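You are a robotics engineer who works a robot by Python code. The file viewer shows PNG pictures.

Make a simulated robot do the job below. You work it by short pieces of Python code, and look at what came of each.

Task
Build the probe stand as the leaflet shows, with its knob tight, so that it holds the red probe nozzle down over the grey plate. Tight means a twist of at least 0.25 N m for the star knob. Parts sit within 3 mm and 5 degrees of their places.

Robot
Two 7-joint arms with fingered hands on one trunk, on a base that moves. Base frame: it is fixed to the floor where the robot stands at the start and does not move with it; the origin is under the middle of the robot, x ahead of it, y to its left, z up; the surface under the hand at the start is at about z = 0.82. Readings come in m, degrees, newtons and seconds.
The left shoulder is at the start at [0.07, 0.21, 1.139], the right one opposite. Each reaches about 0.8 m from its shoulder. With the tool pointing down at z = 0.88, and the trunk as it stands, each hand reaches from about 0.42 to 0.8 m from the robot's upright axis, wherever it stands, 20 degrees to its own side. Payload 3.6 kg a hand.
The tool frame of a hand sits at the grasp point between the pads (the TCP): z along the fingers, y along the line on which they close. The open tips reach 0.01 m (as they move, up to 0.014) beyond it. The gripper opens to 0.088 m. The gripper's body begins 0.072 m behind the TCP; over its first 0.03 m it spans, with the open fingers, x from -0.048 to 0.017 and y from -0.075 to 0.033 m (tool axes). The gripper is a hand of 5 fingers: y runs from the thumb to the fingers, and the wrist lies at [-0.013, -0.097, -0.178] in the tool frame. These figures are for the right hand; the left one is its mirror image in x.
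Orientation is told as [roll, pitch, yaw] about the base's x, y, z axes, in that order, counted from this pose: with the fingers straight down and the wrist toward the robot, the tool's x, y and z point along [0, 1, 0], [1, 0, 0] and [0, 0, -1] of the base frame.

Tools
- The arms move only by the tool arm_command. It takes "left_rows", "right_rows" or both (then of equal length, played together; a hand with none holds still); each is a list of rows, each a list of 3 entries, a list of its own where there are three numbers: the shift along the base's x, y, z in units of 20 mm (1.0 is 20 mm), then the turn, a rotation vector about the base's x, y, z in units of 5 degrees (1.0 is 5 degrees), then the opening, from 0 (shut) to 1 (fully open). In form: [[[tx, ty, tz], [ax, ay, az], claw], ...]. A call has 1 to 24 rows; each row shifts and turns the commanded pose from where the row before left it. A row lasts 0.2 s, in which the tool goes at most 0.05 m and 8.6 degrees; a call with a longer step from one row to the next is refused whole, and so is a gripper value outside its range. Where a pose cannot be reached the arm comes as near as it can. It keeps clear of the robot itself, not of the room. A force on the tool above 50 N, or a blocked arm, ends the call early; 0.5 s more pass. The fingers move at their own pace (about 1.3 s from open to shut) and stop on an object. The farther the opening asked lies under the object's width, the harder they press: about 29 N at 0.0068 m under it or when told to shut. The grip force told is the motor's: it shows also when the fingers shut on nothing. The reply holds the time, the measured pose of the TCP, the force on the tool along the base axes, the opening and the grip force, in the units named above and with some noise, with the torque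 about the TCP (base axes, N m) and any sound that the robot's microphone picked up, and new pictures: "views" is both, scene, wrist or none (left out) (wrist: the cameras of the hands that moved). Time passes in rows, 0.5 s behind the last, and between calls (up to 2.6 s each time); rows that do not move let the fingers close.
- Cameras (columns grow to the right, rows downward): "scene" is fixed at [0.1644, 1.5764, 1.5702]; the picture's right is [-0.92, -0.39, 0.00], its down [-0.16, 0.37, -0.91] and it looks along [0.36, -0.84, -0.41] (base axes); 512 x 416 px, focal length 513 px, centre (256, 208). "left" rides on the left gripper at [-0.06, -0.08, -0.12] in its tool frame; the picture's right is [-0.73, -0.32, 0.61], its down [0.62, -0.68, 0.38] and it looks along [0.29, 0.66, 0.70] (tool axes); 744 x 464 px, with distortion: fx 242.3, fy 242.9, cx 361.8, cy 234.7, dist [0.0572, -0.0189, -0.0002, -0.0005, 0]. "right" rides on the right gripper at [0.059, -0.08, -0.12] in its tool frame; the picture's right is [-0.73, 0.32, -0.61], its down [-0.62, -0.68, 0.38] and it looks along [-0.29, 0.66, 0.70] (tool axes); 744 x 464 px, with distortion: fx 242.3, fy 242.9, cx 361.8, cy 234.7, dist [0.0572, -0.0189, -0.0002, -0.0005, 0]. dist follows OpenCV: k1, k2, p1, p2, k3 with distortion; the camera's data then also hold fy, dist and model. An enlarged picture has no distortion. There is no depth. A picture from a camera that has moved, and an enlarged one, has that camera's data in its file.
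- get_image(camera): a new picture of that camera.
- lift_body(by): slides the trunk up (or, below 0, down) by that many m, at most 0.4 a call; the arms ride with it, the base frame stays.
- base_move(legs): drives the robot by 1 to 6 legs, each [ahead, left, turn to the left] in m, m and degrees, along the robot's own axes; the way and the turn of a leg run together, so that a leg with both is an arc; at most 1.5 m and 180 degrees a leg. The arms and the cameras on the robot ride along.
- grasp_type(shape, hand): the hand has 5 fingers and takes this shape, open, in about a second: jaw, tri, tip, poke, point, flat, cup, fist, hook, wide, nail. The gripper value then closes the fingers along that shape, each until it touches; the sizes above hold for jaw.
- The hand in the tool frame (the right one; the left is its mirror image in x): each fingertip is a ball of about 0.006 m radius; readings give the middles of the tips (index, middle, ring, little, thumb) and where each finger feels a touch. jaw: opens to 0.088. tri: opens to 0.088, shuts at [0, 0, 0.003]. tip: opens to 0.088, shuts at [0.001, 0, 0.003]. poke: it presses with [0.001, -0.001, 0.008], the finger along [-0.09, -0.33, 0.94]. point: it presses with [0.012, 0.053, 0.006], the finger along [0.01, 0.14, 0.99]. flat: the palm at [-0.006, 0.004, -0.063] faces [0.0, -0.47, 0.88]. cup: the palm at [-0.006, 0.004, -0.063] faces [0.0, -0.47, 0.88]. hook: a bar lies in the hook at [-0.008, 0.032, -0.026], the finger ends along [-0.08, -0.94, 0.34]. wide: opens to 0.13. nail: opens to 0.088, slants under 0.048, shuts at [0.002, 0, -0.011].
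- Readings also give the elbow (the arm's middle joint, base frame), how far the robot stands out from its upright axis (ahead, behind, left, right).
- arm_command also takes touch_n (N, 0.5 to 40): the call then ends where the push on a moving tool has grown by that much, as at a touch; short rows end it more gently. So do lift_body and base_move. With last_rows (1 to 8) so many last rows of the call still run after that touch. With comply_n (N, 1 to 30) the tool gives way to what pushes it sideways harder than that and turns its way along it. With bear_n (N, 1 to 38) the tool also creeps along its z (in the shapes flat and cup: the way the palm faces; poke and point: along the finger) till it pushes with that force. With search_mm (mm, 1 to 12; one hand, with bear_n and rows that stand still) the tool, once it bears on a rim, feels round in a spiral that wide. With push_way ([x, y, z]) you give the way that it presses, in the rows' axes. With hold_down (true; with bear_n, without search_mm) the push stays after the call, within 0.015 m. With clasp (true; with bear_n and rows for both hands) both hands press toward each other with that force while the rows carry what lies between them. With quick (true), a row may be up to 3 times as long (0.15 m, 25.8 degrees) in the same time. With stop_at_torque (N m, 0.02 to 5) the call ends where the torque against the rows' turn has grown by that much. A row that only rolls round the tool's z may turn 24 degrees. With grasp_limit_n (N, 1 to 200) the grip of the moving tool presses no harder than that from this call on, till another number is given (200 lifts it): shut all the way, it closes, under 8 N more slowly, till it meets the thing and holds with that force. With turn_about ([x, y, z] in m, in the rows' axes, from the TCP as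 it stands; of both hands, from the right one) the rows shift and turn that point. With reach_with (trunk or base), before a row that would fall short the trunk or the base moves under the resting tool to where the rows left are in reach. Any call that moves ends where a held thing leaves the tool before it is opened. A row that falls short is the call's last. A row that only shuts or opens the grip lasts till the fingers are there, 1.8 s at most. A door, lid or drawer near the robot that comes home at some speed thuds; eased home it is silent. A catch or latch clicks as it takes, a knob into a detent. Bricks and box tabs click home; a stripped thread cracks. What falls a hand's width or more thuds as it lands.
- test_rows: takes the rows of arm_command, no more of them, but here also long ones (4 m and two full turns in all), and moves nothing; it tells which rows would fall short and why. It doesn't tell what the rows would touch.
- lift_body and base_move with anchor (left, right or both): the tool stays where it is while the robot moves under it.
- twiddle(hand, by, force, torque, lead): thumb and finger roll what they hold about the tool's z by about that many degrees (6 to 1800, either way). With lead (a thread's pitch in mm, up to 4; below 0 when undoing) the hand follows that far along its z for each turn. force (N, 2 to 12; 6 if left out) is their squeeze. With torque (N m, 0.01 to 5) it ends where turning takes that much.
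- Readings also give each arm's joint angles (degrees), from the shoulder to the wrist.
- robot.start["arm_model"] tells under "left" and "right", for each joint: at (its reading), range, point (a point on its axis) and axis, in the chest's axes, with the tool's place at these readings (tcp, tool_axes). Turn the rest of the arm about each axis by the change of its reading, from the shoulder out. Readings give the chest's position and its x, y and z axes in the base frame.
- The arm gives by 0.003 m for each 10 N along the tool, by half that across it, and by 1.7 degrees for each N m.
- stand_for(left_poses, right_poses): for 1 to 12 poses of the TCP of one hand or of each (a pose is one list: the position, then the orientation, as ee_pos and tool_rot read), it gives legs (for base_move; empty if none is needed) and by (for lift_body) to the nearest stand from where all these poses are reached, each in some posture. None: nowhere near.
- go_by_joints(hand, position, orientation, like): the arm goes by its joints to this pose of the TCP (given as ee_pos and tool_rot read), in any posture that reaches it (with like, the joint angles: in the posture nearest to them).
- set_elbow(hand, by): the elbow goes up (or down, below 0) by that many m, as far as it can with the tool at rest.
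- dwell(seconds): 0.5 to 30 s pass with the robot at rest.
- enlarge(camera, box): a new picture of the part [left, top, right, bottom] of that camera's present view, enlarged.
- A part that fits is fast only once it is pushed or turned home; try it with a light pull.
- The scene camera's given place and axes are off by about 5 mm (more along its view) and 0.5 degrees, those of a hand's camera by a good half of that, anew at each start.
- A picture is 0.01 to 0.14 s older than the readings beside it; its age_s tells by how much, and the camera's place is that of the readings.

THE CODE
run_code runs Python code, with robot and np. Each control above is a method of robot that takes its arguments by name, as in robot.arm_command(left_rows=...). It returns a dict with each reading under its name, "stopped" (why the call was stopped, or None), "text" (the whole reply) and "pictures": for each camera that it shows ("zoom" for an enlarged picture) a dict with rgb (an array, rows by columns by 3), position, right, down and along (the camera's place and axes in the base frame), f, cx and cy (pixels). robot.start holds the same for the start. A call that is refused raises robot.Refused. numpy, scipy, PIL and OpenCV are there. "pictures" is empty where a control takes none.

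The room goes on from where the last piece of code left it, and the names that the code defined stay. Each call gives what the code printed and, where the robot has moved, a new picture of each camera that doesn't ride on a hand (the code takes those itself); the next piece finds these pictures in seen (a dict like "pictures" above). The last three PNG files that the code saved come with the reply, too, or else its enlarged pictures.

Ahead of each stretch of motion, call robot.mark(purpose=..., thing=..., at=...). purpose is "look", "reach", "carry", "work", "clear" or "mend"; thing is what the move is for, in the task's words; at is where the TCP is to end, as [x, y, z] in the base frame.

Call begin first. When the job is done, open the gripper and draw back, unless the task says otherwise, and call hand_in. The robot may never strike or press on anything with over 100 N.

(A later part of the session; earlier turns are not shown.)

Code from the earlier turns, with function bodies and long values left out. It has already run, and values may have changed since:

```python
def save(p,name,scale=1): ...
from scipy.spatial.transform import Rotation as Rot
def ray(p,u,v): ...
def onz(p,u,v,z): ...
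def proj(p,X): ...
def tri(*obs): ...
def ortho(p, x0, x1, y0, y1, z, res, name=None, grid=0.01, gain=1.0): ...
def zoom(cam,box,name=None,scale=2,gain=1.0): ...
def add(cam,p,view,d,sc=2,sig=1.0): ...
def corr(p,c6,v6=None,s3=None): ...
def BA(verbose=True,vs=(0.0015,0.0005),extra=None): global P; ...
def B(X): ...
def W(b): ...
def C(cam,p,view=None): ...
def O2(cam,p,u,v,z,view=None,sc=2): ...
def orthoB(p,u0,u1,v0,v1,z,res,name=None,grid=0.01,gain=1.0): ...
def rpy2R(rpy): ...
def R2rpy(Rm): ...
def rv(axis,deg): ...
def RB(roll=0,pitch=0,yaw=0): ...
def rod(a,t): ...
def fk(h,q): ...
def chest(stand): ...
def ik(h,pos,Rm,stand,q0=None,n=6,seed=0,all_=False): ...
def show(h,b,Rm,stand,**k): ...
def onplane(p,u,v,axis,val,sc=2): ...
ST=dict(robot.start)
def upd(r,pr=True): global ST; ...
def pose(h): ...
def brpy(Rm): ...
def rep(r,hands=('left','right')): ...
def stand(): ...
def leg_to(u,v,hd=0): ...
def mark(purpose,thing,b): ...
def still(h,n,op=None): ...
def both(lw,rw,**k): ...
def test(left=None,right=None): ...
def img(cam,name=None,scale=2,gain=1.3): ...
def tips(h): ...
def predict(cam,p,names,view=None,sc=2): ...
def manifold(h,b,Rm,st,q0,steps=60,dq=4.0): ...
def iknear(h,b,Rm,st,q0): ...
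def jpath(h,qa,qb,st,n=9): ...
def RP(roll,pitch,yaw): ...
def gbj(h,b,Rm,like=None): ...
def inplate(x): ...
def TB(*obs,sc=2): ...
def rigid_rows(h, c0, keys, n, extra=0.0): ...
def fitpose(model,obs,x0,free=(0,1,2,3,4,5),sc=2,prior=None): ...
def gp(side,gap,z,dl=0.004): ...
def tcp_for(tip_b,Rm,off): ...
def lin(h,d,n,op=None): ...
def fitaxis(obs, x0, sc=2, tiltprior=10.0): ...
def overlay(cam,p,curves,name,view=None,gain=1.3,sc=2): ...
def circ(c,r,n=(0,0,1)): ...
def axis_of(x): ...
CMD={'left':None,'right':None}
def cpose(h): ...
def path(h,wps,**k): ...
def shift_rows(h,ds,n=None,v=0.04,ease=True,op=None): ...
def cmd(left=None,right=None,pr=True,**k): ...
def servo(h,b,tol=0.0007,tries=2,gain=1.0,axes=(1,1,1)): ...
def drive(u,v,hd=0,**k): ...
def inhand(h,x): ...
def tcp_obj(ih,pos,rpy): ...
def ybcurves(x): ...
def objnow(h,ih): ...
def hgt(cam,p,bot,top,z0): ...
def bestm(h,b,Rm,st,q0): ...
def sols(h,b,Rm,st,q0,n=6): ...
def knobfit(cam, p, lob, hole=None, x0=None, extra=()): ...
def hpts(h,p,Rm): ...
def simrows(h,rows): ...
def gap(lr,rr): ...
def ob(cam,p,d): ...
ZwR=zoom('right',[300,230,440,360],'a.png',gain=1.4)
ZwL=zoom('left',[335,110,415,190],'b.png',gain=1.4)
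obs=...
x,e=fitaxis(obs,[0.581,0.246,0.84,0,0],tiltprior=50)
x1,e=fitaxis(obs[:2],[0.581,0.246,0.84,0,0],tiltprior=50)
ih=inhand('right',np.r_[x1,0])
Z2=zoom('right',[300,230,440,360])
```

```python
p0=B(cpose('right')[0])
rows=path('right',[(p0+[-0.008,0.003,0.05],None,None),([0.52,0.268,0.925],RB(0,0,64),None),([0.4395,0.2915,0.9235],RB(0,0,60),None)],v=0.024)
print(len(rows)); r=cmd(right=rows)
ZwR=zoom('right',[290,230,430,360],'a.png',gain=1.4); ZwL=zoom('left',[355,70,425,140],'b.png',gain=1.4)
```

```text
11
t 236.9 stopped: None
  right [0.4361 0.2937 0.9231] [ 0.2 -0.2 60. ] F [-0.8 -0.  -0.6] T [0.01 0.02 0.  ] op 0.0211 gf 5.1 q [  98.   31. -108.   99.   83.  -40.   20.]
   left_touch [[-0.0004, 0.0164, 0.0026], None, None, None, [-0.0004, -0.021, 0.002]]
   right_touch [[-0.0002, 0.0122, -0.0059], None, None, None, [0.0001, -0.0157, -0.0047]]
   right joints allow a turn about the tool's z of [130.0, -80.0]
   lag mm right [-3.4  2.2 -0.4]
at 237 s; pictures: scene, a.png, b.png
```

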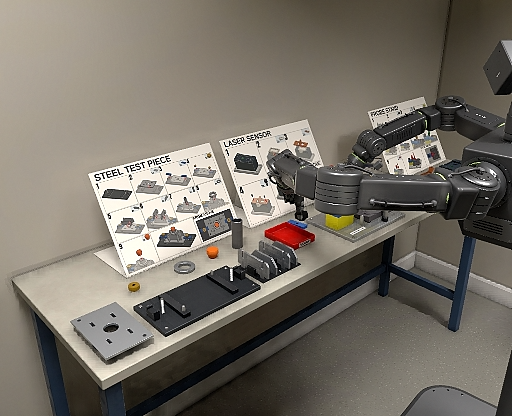

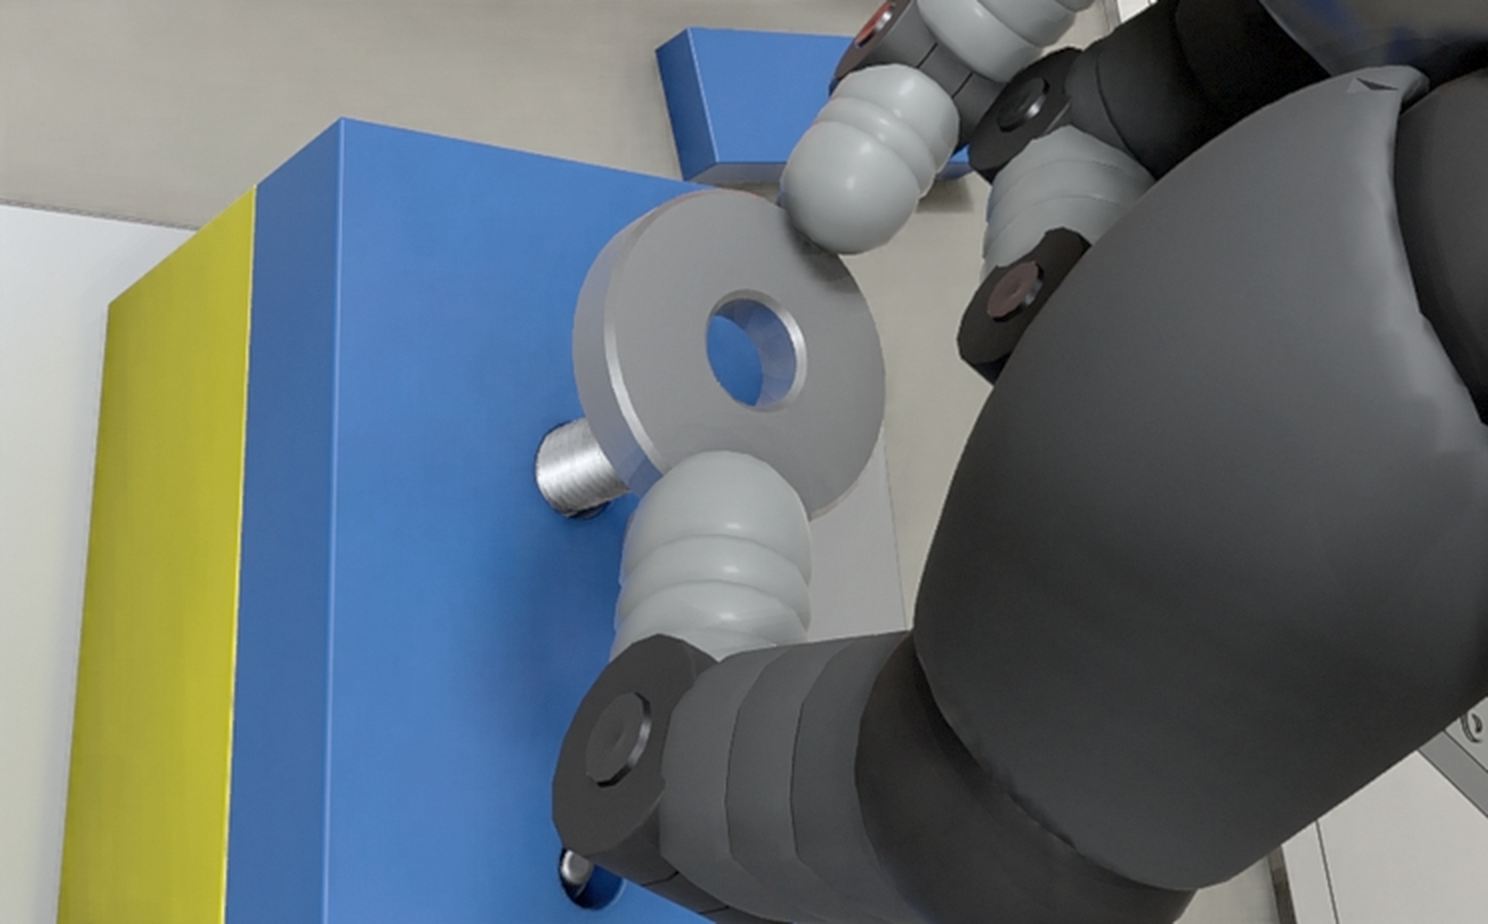

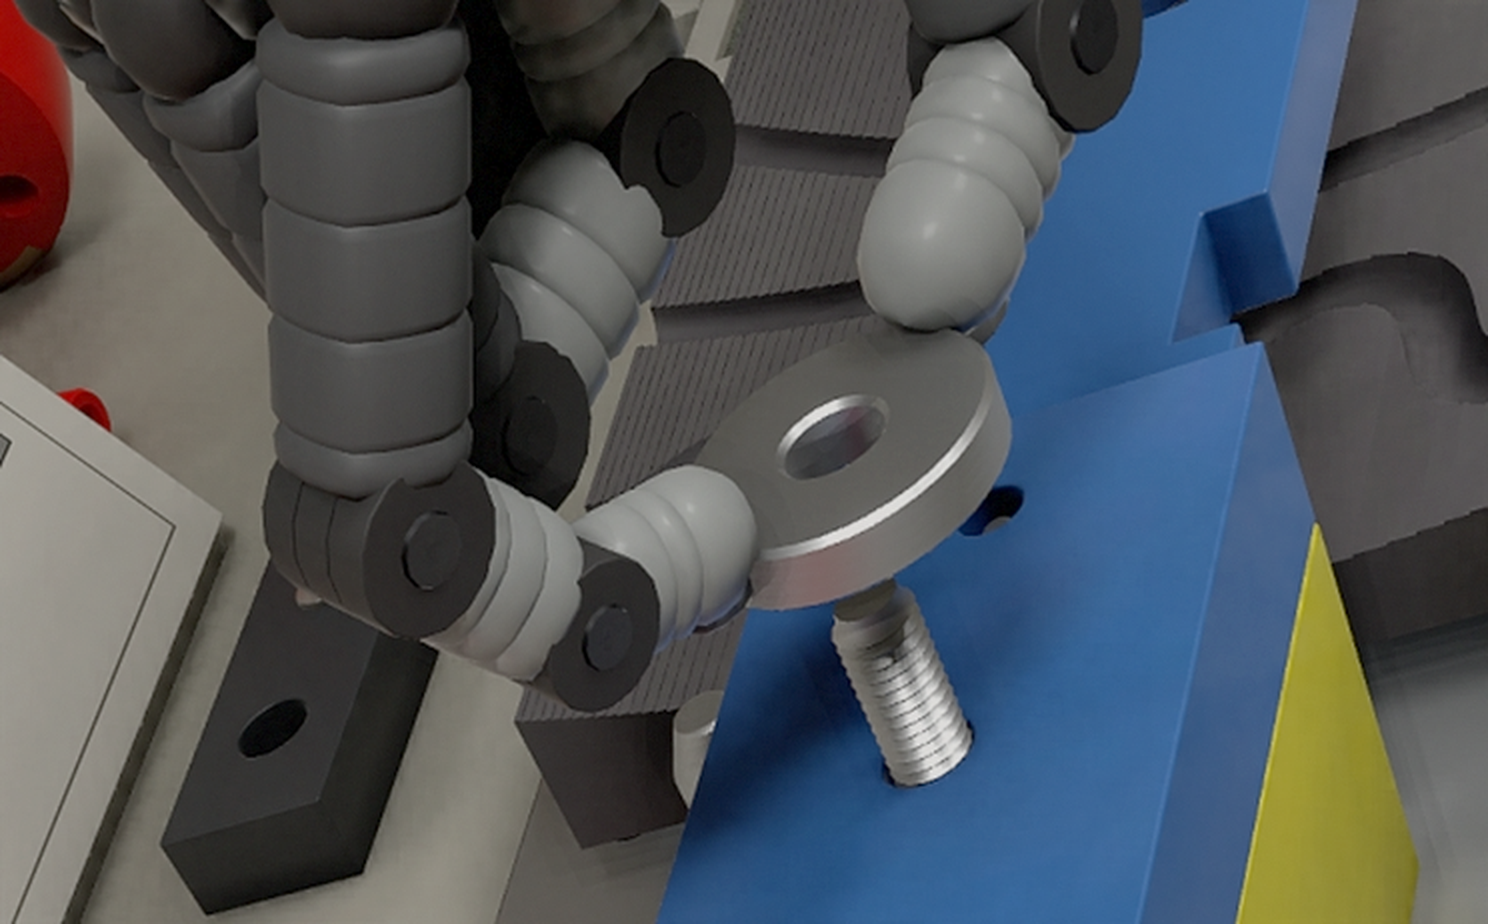

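```python
Wc,e=TB(('right',ZwR,756,351),('left',ZwL,833,436)); Sc,e2=TB(('right',ZwR,574,468),('left',ZwL,927,752)); print(Wc,e,Sc,e2)
print('corner',TB(('right',ZwR,343,118),('left',ZwL,1135,1010)))
print('stud top L',O2('left',ZwL,866,598,Sc[2]+0.0175), hgt('left',ZwL,(927,752),(866,598),Sc[2]))
obs=[(('right',None),ZwR,'rim',0,0.0136,[(885,385),(870,300),(862,470),(820,513),(750,194),(700,191),(640,220),(609,300),(618,390),(660,465)]),
(('right',None),ZwR,'ctr',0,0,[(756,351)]),
(('left',None),ZwL,'rim',0,0.0136,[(700,450),(760,385),(850,338),(975,345),(990,400),(950,465),(870,525),(790,552)]),
(('left',None),ZwL,'ctr',0,0,[(833,436)])]
print(fitaxis(obs,[*Wc,0,0],tiltprior=50))
```

```text
[0.4346 0.2929 0.9315] [0.8, 0.8] [0.4386 0.2909 0.8975] [1.2, 1.2]
corner (array([0.4155, 0.3252, 0.8924]), [0.3, 0.3])
stud top L [0.4392 0.2905 0.915 ] (array([0.4399, 0.29  , 0.8975]), array([0.4396, 0.2898, 0.9145]))
(array([ 0.4339,  0.293 ,  0.9317, -0.1678, -4.6441]), np.float64(0.56))
at 237 s; pictures: none, as the robot has not moved
```

```python
pW0=B(pose('right')[0])
r=cmd(right=lin('right',[0.0037,-0.002,-0.009],3))
print(np.round(B(pose('right')[0])-pW0,4))
ZwR=zoom('right',[290,230,430,360],'a.png',gain=1.4); ZwL=zoom('left',[355,70,425,140],'b.png',gain=1.4)
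```

```text
t 238.2 stopped: None
  right [0.441  0.2905 0.9132] [-0.2 -0.2 60. ] F [ 0.4 -0.2 -0.4] T [-0.01 -0.04  0.  ] op 0.0211 gf 5.4 q [  97.   30. -108.   98.   82.  -39.   19.]
   left_touch [[-0.0012, 0.0174, 0.0031], None, None, None, [0.0013, -0.0209, 0.0018]]
   right_touch [[0.0, 0.0121, -0.0063], None, None, None, [0.0009, -0.0152, -0.0052]]
   right joints allow a turn about the tool's z of [130.0, -80.0]
   lag mm right [-2.2  1.  -1.3]
[ 0.0049 -0.0033 -0.0099]
at 238 s; pictures: scene, a.png, b.png
```

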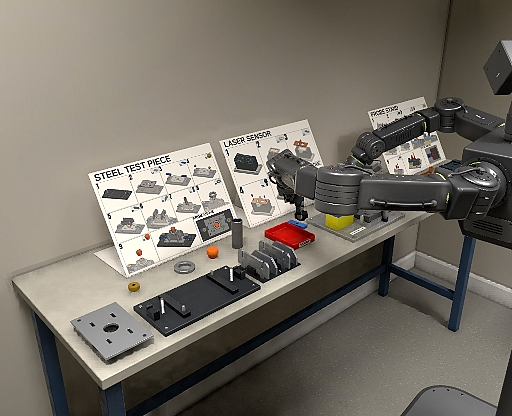

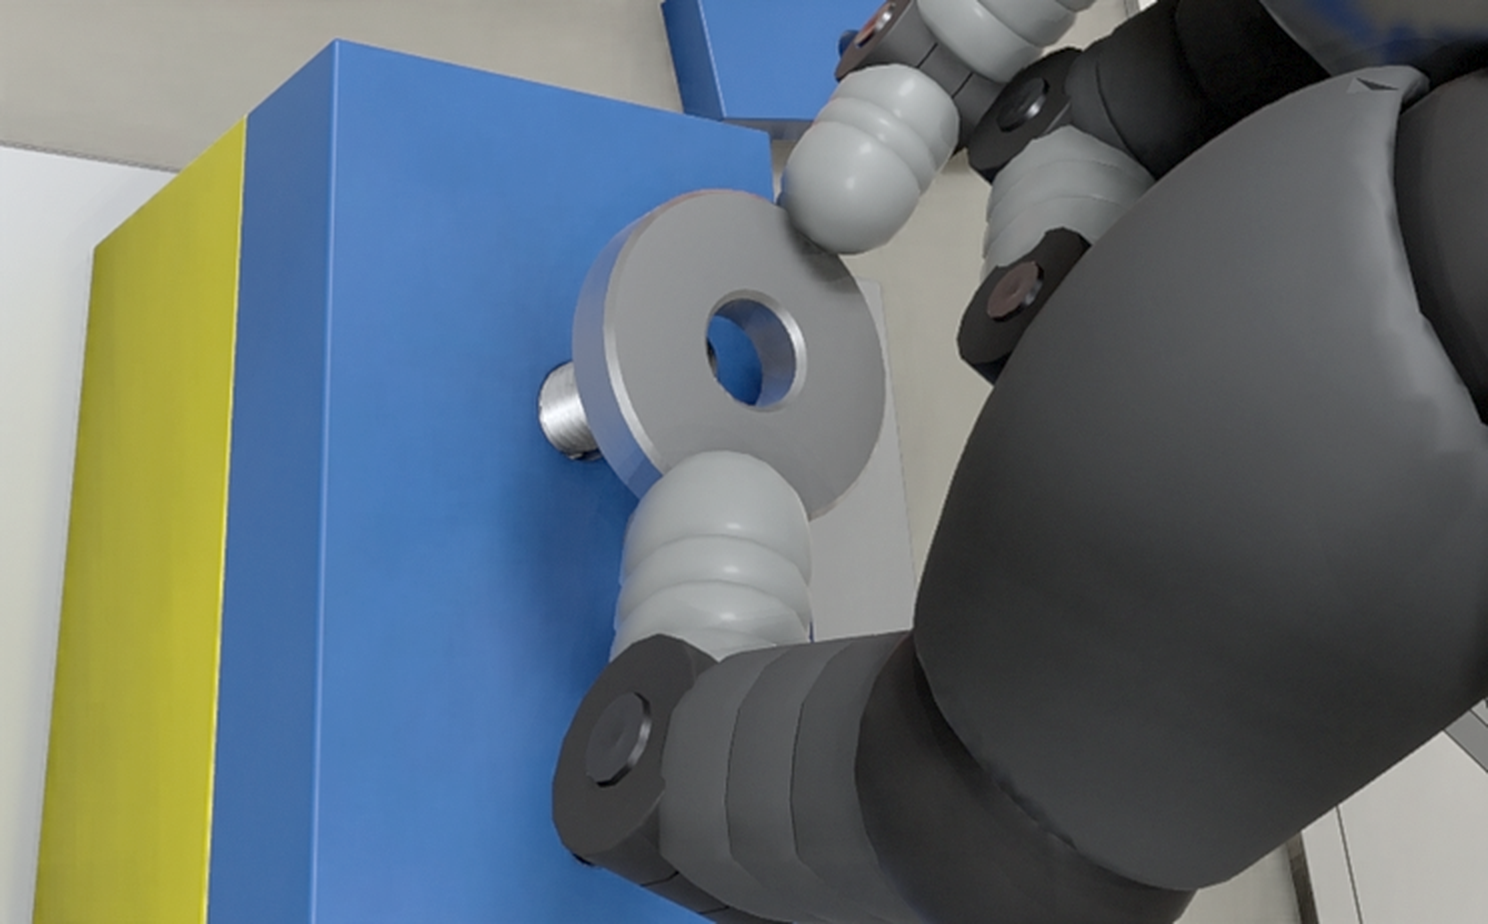

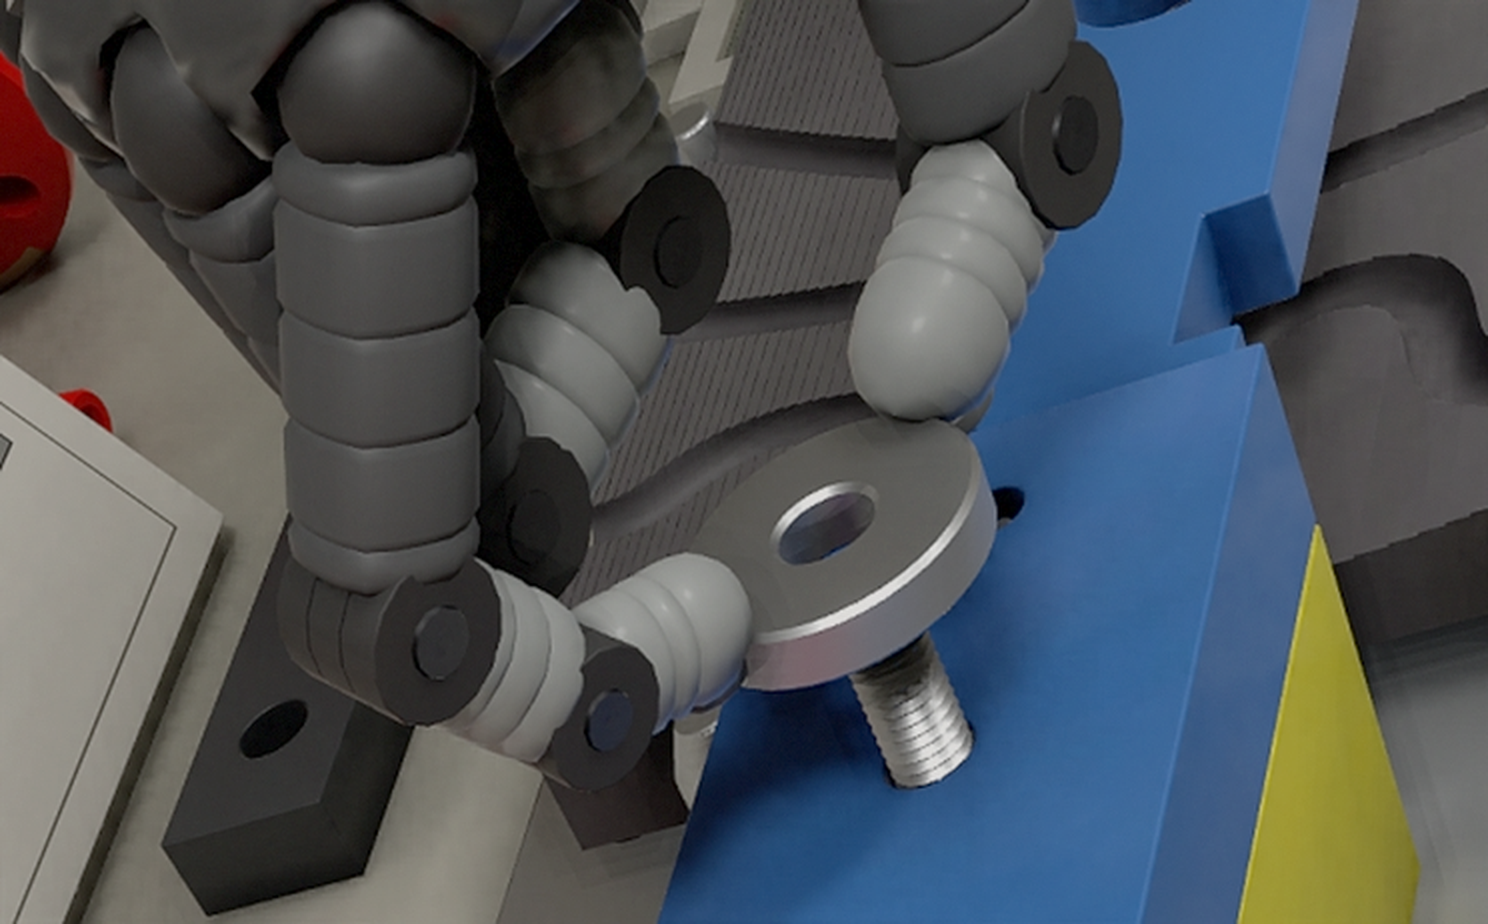

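```python
Wc,e=TB(('right',ZwR,756,351),('left',ZwL,825,523)); Sc,e2=TB(('right',ZwR,578,411),('left',ZwL,928,754)); print(Wc,e,Sc,e2,np.round(Wc-Sc,4))
print('L-only: washer',O2('left',ZwL,825,523,Wc[2]),'stud top',O2('left',ZwL,867,600,Sc[2]+0.0172),'foot',O2('left',ZwL,928,754,Sc[2]))
print('R-only: washer',O2('right',ZwR,756,351,Wc[2]),'foot',O2('right',ZwR,578,411,Sc[2]))
```

```text
[0.4395 0.2904 0.9229] [0.6, 0.6] [0.4385 0.2913 0.898 ] [0.9, 0.9] [ 0.001  -0.0009  0.0249]
L-only: washer [0.4403 0.2898 0.9229] stud top [0.4391 0.2907 0.9152] foot [0.4396 0.2906 0.898 ]
R-only: washer [0.4387 0.2903 0.9229] foot [0.4374 0.2912 0.898 ]
at 238 s; pictures: none, as the robot has not moved
```

```python
r=cmd(right=lin('right',[-0.0010,0.0007,-0.001],1)+still('right',1)+lin('right',[0,0,-0.006],3)+lin('right',[0,0,-0.0135],4),touch_n=2)
ZwR=zoom('right',[290,230,430,360],'a.png',gain=1.4); ZwL=zoom('left',[355,70,425,140],'b.png',gain=1.4)
```

```text
t 240.9 stopped: stopped in row 9 (right hand): the force on the tool changed by as much as was asked; the commanded pose now lies on the row's line, as far along as the tool got
  right [0.4417 0.2909 0.8944] [-0.3 -0.2 60. ] F [-1.5 -0.7 -0.4] T [ 0.05  0.   -0.01] op 0.021 gf 3.0 q [  95.   30. -109.   98.   80.  -38.   20.]
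   left_touch [[0.0011, 0.0166, 0.0028], None, None, None, [0.0015, -0.0211, 0.0023]]
   right_touch [[0.0025, 0.0123, -0.0064], None, None, None, [0.0016, -0.0151, -0.0053]]
   right joints allow a turn about the tool's z of [130.0, -80.0]
at 241 s; pictures: scene, a.png, b.png
```

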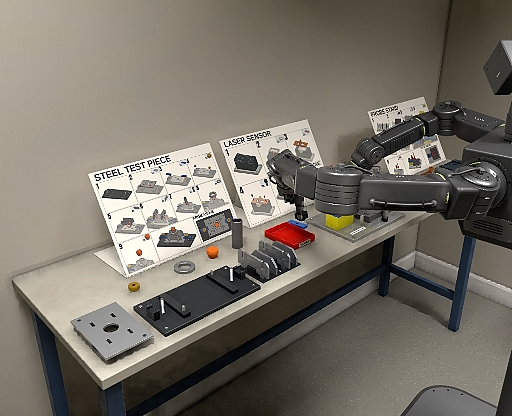

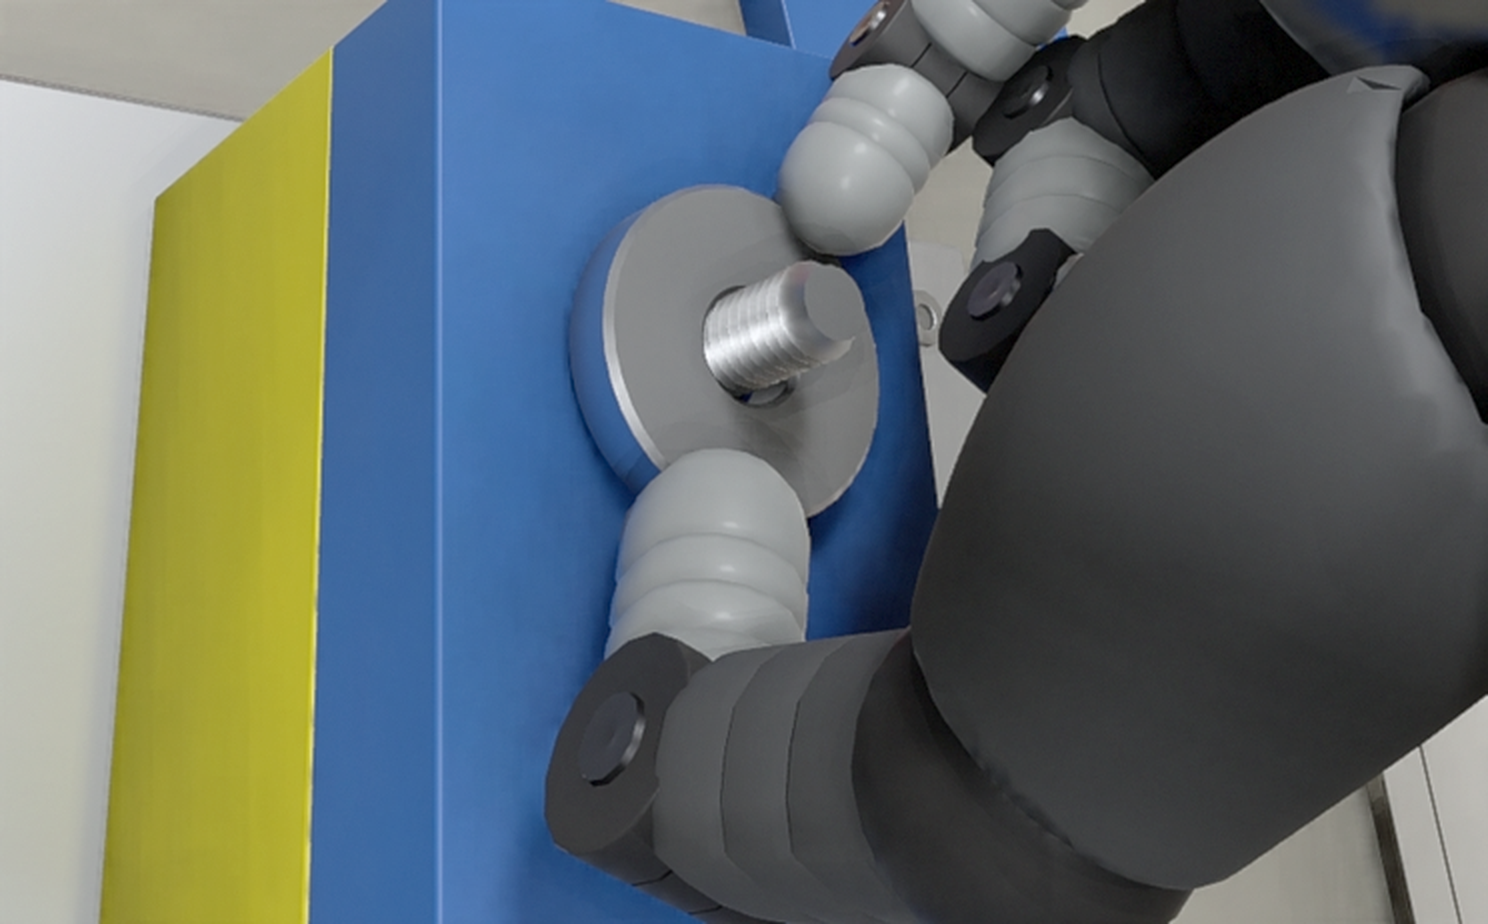

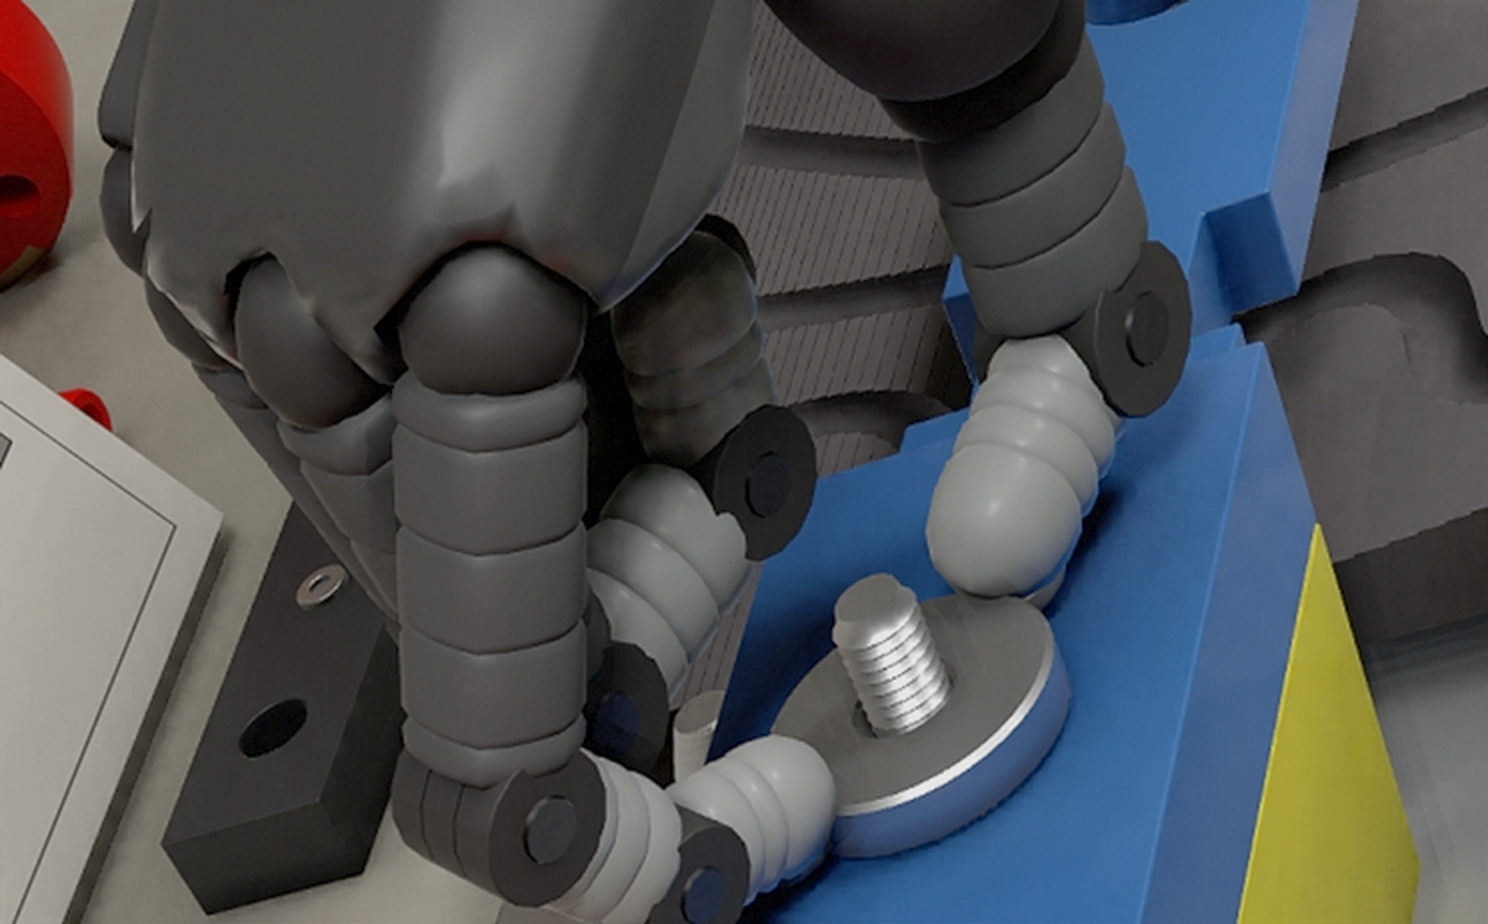

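```python
ZkL=zoom('left',[310,230,440,350],'a.png',gain=1.8)
```

```text
at 241 s; pictures: a.png
```

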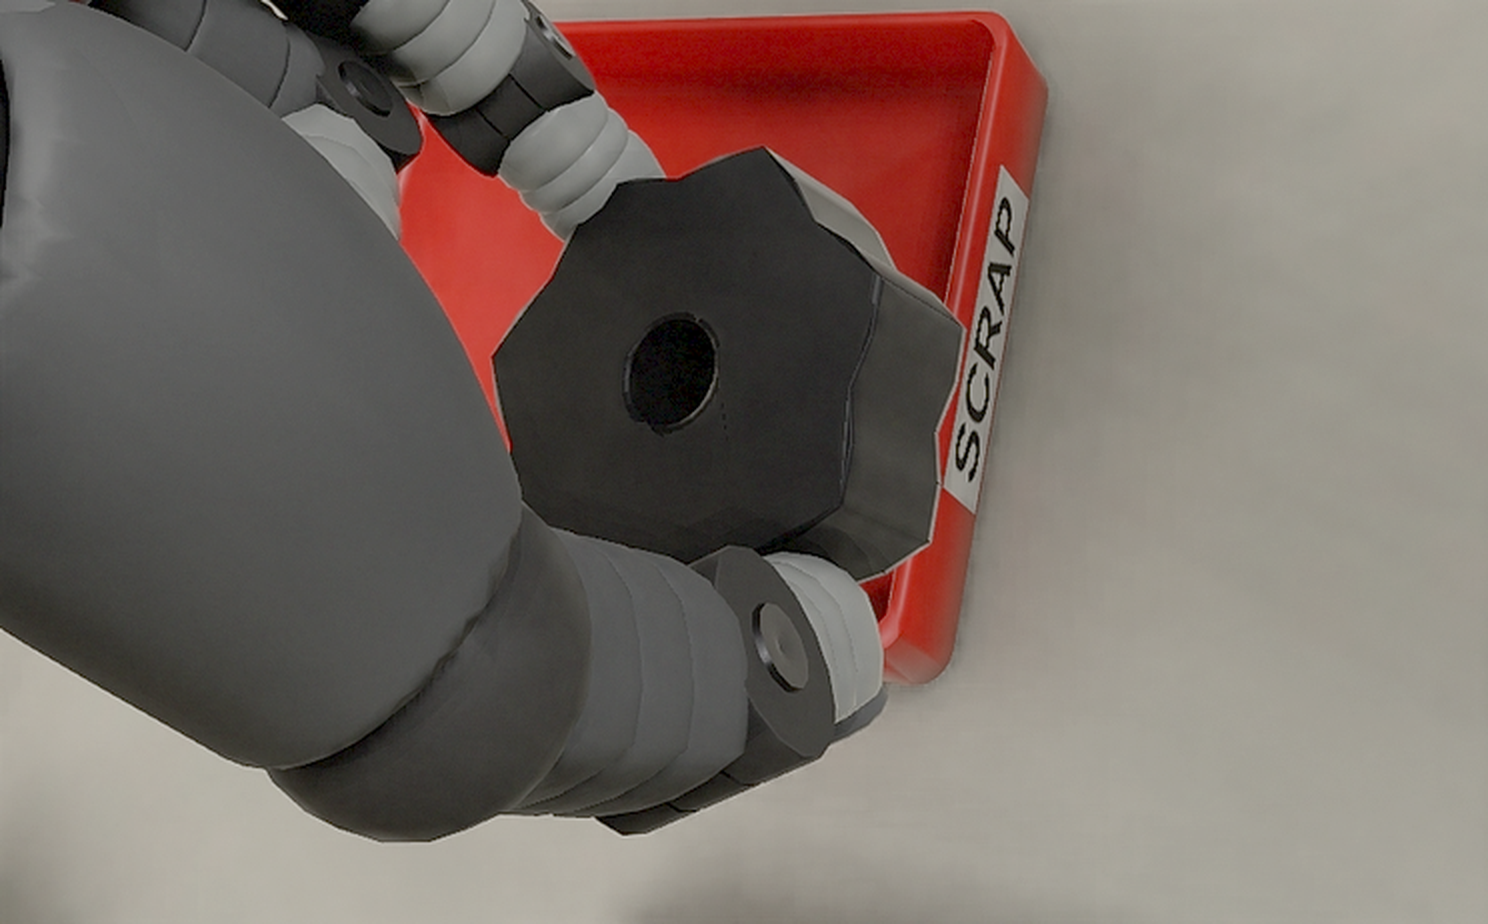

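```python
pl=B(pose('left')[0])
x,e=knobfit('left',ZkL,{0:(618,183),1:(763,148),2:(880,278),3:(841,506),6:(493,357)},(671,372),[*pl,0,0,-54],[(2,(965,329)),(3,(930,543))])
IHK=inhand('left',x); print(np.round(IHK[0],4),np.round(IHK[1][:,2],3),e.max())
p0=B(pose('right')[0]); CMD['right']=None
mark('clear','washer',[0.49,0.07,0.955])
cmd(right=still('right',1,0.42),pr=False)
Rk=RB(0,0,-8); kb=B(W([0.4385,0.291,0.9435])-Rk@IHK[0]); print(np.round(kb,4))
rr=path('right',[(p0+[0,0,0.035],None,0.42),([0.46,0.21,0.96],RB(0,0,64),0.5),([0.495,0.06,0.955],RB(0,0,70),0.5)],v=0.035)
lr=still('left',5)+path('left',[(kb+[-0.004,0.045,0.018],RB(0,0,-16),None),(kb,Rk,None)],v=0.032)
rr=rr+still('right',len(lr)-len(rr),0.5)
print(len(lr),gap(lr,rr)); t=test(left=lr,right=rr)
if 'every row' in t['text'] and min(gap(lr,rr))>0.11:
    mark('carry','star knob',kb); cmd(left=lr,right=rr)
    R9=img('right'); uv=proj(C('right',R9),[W([0.438,0.291,0.925])])[0]; print(uv)
    ZkR=zoom('right',[uv[0]-45,uv[1]-35,uv[0]+45,uv[1]+35],'a.png',gain=1.8); ZkL=zoom('left',[310,230,450,350],'b.png',gain=1.8)
```

```text
[ 0.0009 -0.0004 -0.0039] [-0.008  0.018 -1.   ] 1.2
[0.4387 0.2901 0.9396]
15 [0.148, 0.145, 0.165, 0.198, 0.229, 0.242, 0.245, 0.249, 0.254, 0.255, 0.244, 0.223, 0.202, 0.186, 0.178]
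test: every row is in reach
left fingertips at the last pose, as now bent (base frame): [[0.539, 0.073, 0.937], [0.524, 0.09, 0.99], [0.529, 0.103, 0.995], [0.534, 0.112, 1.0], [0.5, 0.098, 0.938]]
right fingertips at the last pose, as now bent (base frame): [[0.492, -0.131, 0.965], [0.479, -0.156, 0.995], [0.487, -0.168, 1.002], [0.493, -0.175, 1.007], [0.458, -0.166, 0.966]]
t 246.9 stopped: None
  left [0.4418 0.2889 0.9393] [ 0.2  0.2 -8.2] F [ 0.6 -0.6 -0.5] T [ 0.    0.   -0.01] op 0.0333 gf 10.0 q [ 113.   16. -122.  103.   66.  -52.   85.]
  right [0.495  0.0587 0.9544] [ 0.5 -0.3 70. ] F [-0.2 -0.5  0.9] T [ 0.02  0.01 -0.01] op 0.0442 gf 0.1 q [ 92.  57. -94.  85. 116. -59. -42.]
   left_touch [[0.0007, 0.0175, 0.0026], None, None, None, [0.0012, -0.0211, 0.0024]]
   left joints allow a turn about the tool's z of [110.0, -80.0]
   right joints allow a turn about the tool's z of [150.0, -40.0]
   lag mm left [ 3.1 -1.2 -0.3]
   lag mm right [-0.  -1.3 -0.6]
[310.7427  71.0694]
at 247 s; pictures: scene, a.png, b.png
```

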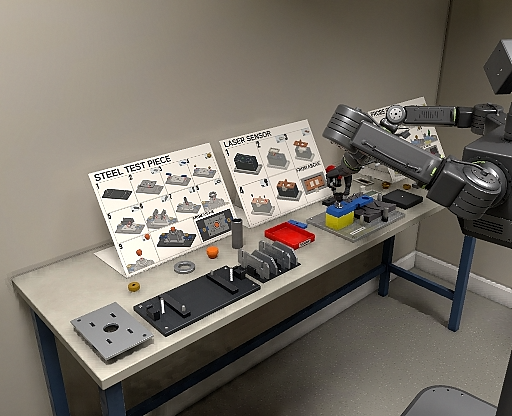

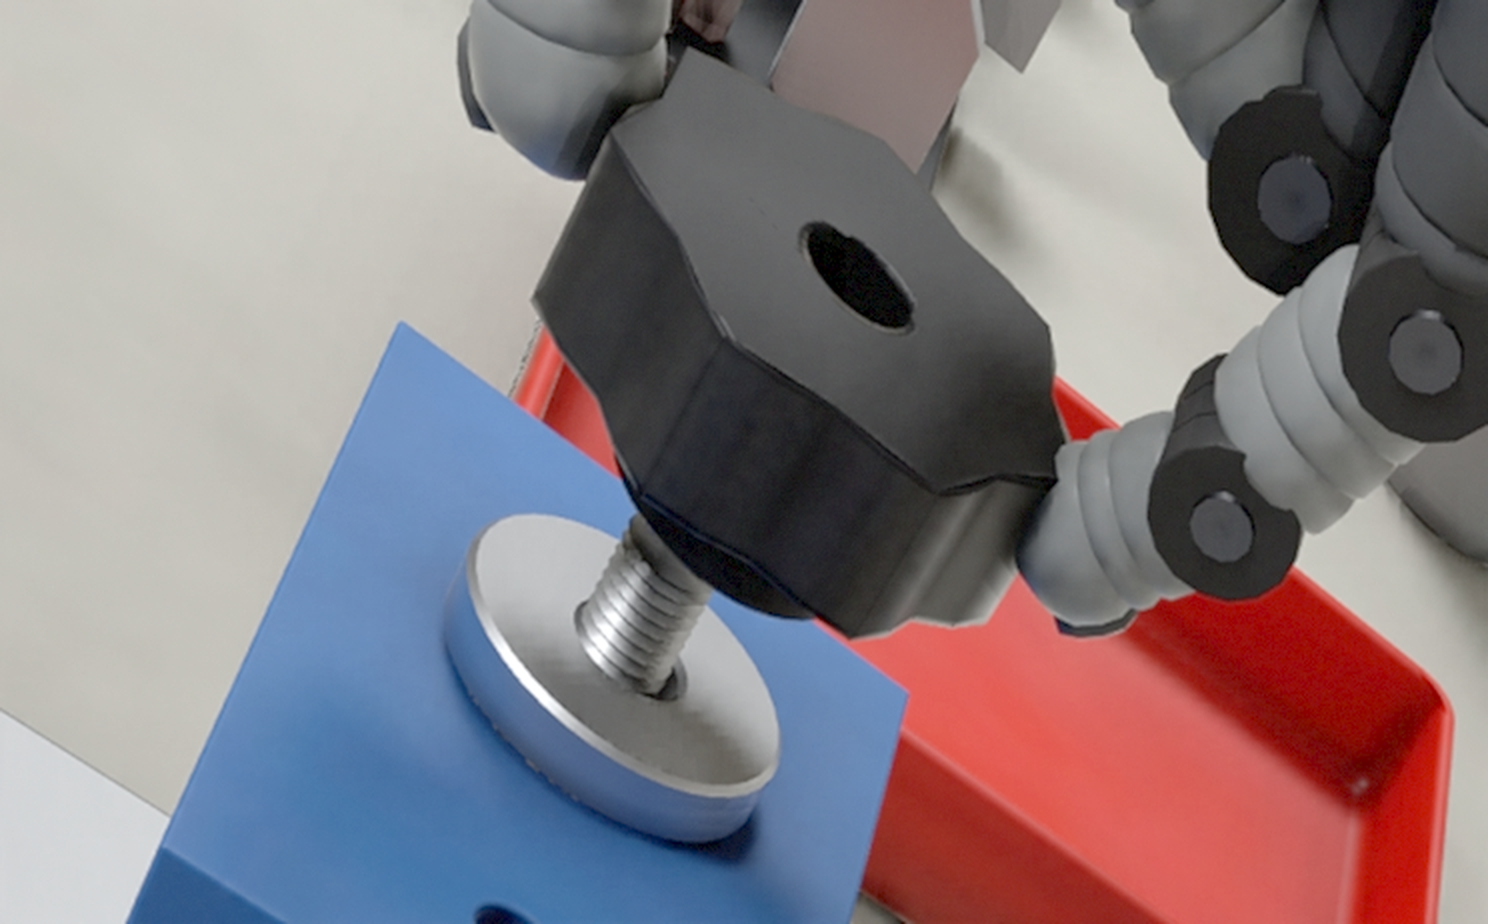

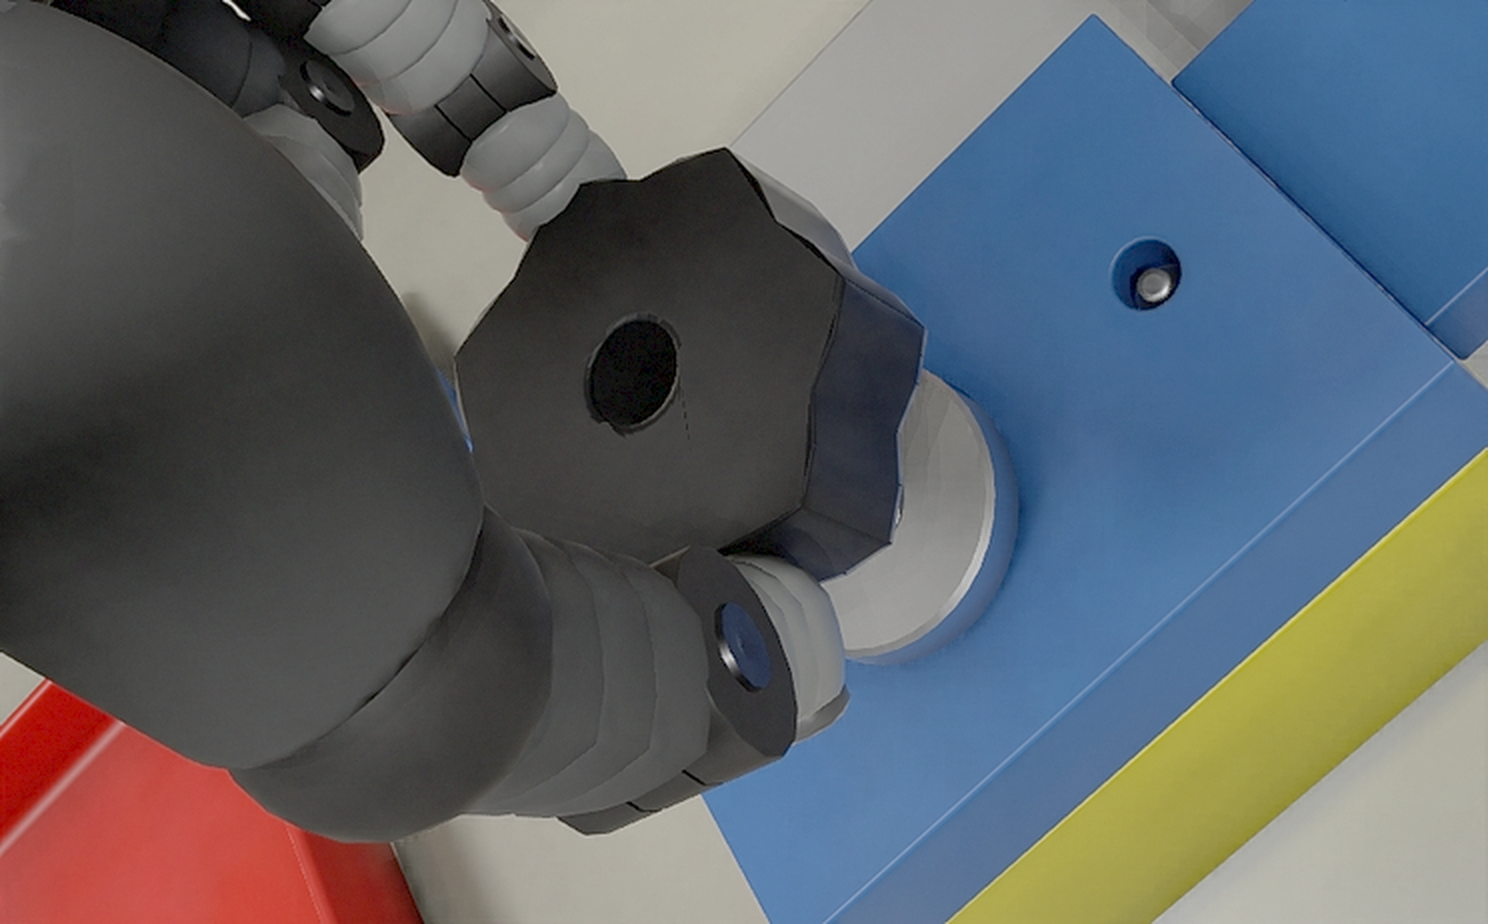

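```python
ZkS=zoom('scene',[322,175,358,215],'a.png',gain=1.8)
KM={i:[0.0202*np.cos(-2*np.pi*i/7),0.0202*np.sin(-2*np.pi*i/7),0] for i in range(7)}
KM.update({f'b{i}':[KM[i][0],KM[i][1],-0.014] for i in range(7)}); KM={str(k):v for k,v in KM.items()}; KM['c']=[0,0,0]
kR=ob('right',ZkR,{'c':(857,277),'1':(940,492),'2':(727,340),'3':(612,132),'4':(689,48),'5':(885,142),'6':(1049,327),'b1':(848,638),'b2':(640,495),'b3':(533,298)})
kL=ob('left',ZkL,{'c':(633,373),'0':(581,184),'1':(725,149),'2':(842,279),'3':(803,508),'6':(455,358),'b2':(926,331),'b3':(891,545)})
for n,o in(('R',kR),('L',kL),('both',kR+kL)): x,e=fitpose(KM,o,[0.44,0.29,0.943,0,0,-10]); print(n,np.round(x,4),e.max())
Rk_=Rot.from_euler('xyz',x[3:],degrees=True).as_matrix(); print('bottom',np.round(x[:3]+Rk_@[0,0,-0.022],4))
print('R stud foot',O2('right',ZkR,629,646,0.9025),'NR',O2('right',ZkR,402,322,0.8973),'NL',O2('right',ZkR,909,692,0.8973))
print('L arm FL',O2('left',ZkL,1094,15,0.8973),'FR',O2('left',ZkL,1455,360,0.8973),'sm',O2('left',ZkL,1147,274,0.8973),'dowel',O2('left',ZkL,1153,285,0.8955))
```

```text
R [ 0.4387  0.2926  0.9404  1.675   0.8655 -9.0237] 0.2
L [ 0.4388  0.2889  0.941   0.5968  1.2065 -9.9287] 1.3
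both [ 0.4383  0.2887  0.9421  1.1676  1.0484 -9.476 ] 1.8
bottom [0.438  0.2892 0.9201]
R stud foot [0.4368 0.2958 0.9025] NR [0.4118 0.3261 0.8973] NL [0.462  0.3261 0.8973]
L arm FL [0.4617 0.2431 0.8973] FR [0.4118 0.2431 0.8973] sm [0.4368 0.2571 0.8973] dowel [0.4365 0.2575 0.8955]
at 247 s; pictures: a.png
```

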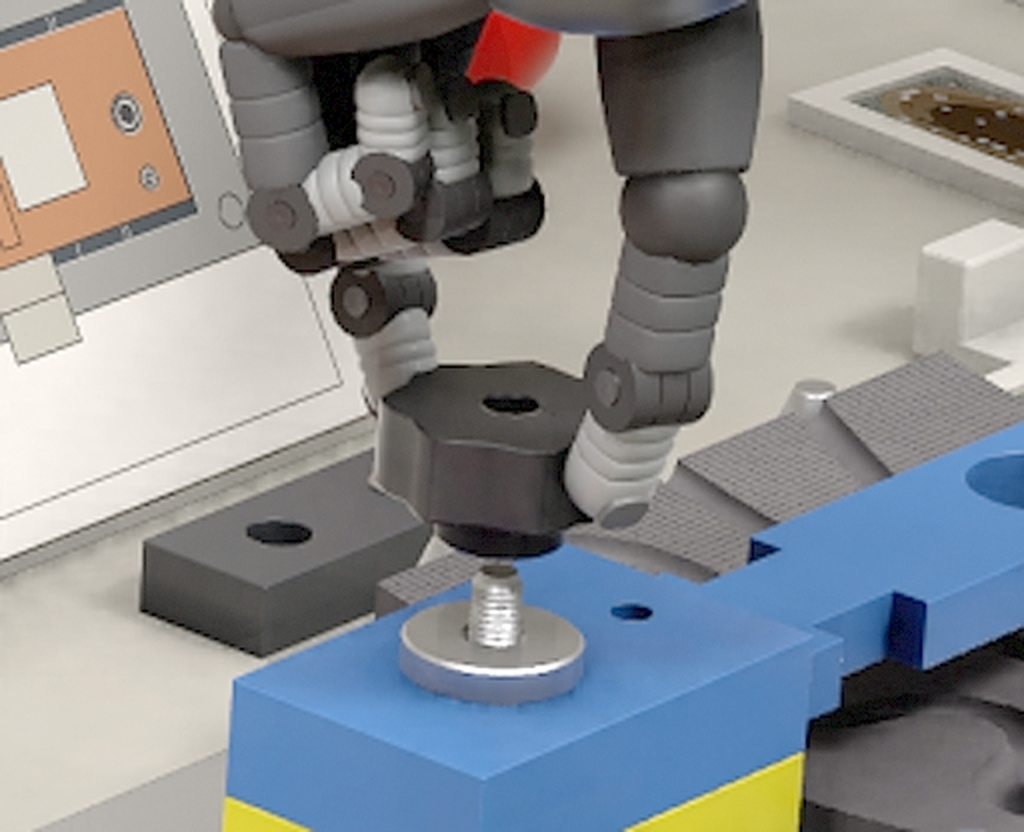

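```python
pK0=B(pose('left')[0])
rows=lin('left',[-0.0017,0.0022,-0.0015],1); rows[0][1]=(W([-1.0,-1.0,0])/5).tolist()
r=cmd(left=rows+still('left',1),pr=False); print(np.round(B(pose('left')[0])-pK0,4))
R9=img('right'); uv=proj(C('right',R9),[W([0.438,0.291,0.925])])[0]
ZkR=zoom('right',[uv[0]-45,uv[1]-35,uv[0]+45,uv[1]+35],'a.png',gain=1.8); ZkL=zoom('left',[310,230,450,350],'b.png',gain=1.8); ZkS=zoom('scene',[322,175,358,215],'c.png',gain=1.8)
```

```text
[-0.0019  0.0027 -0.0023]
at 248 s; pictures: scene, a.png, b.png, c.png
```

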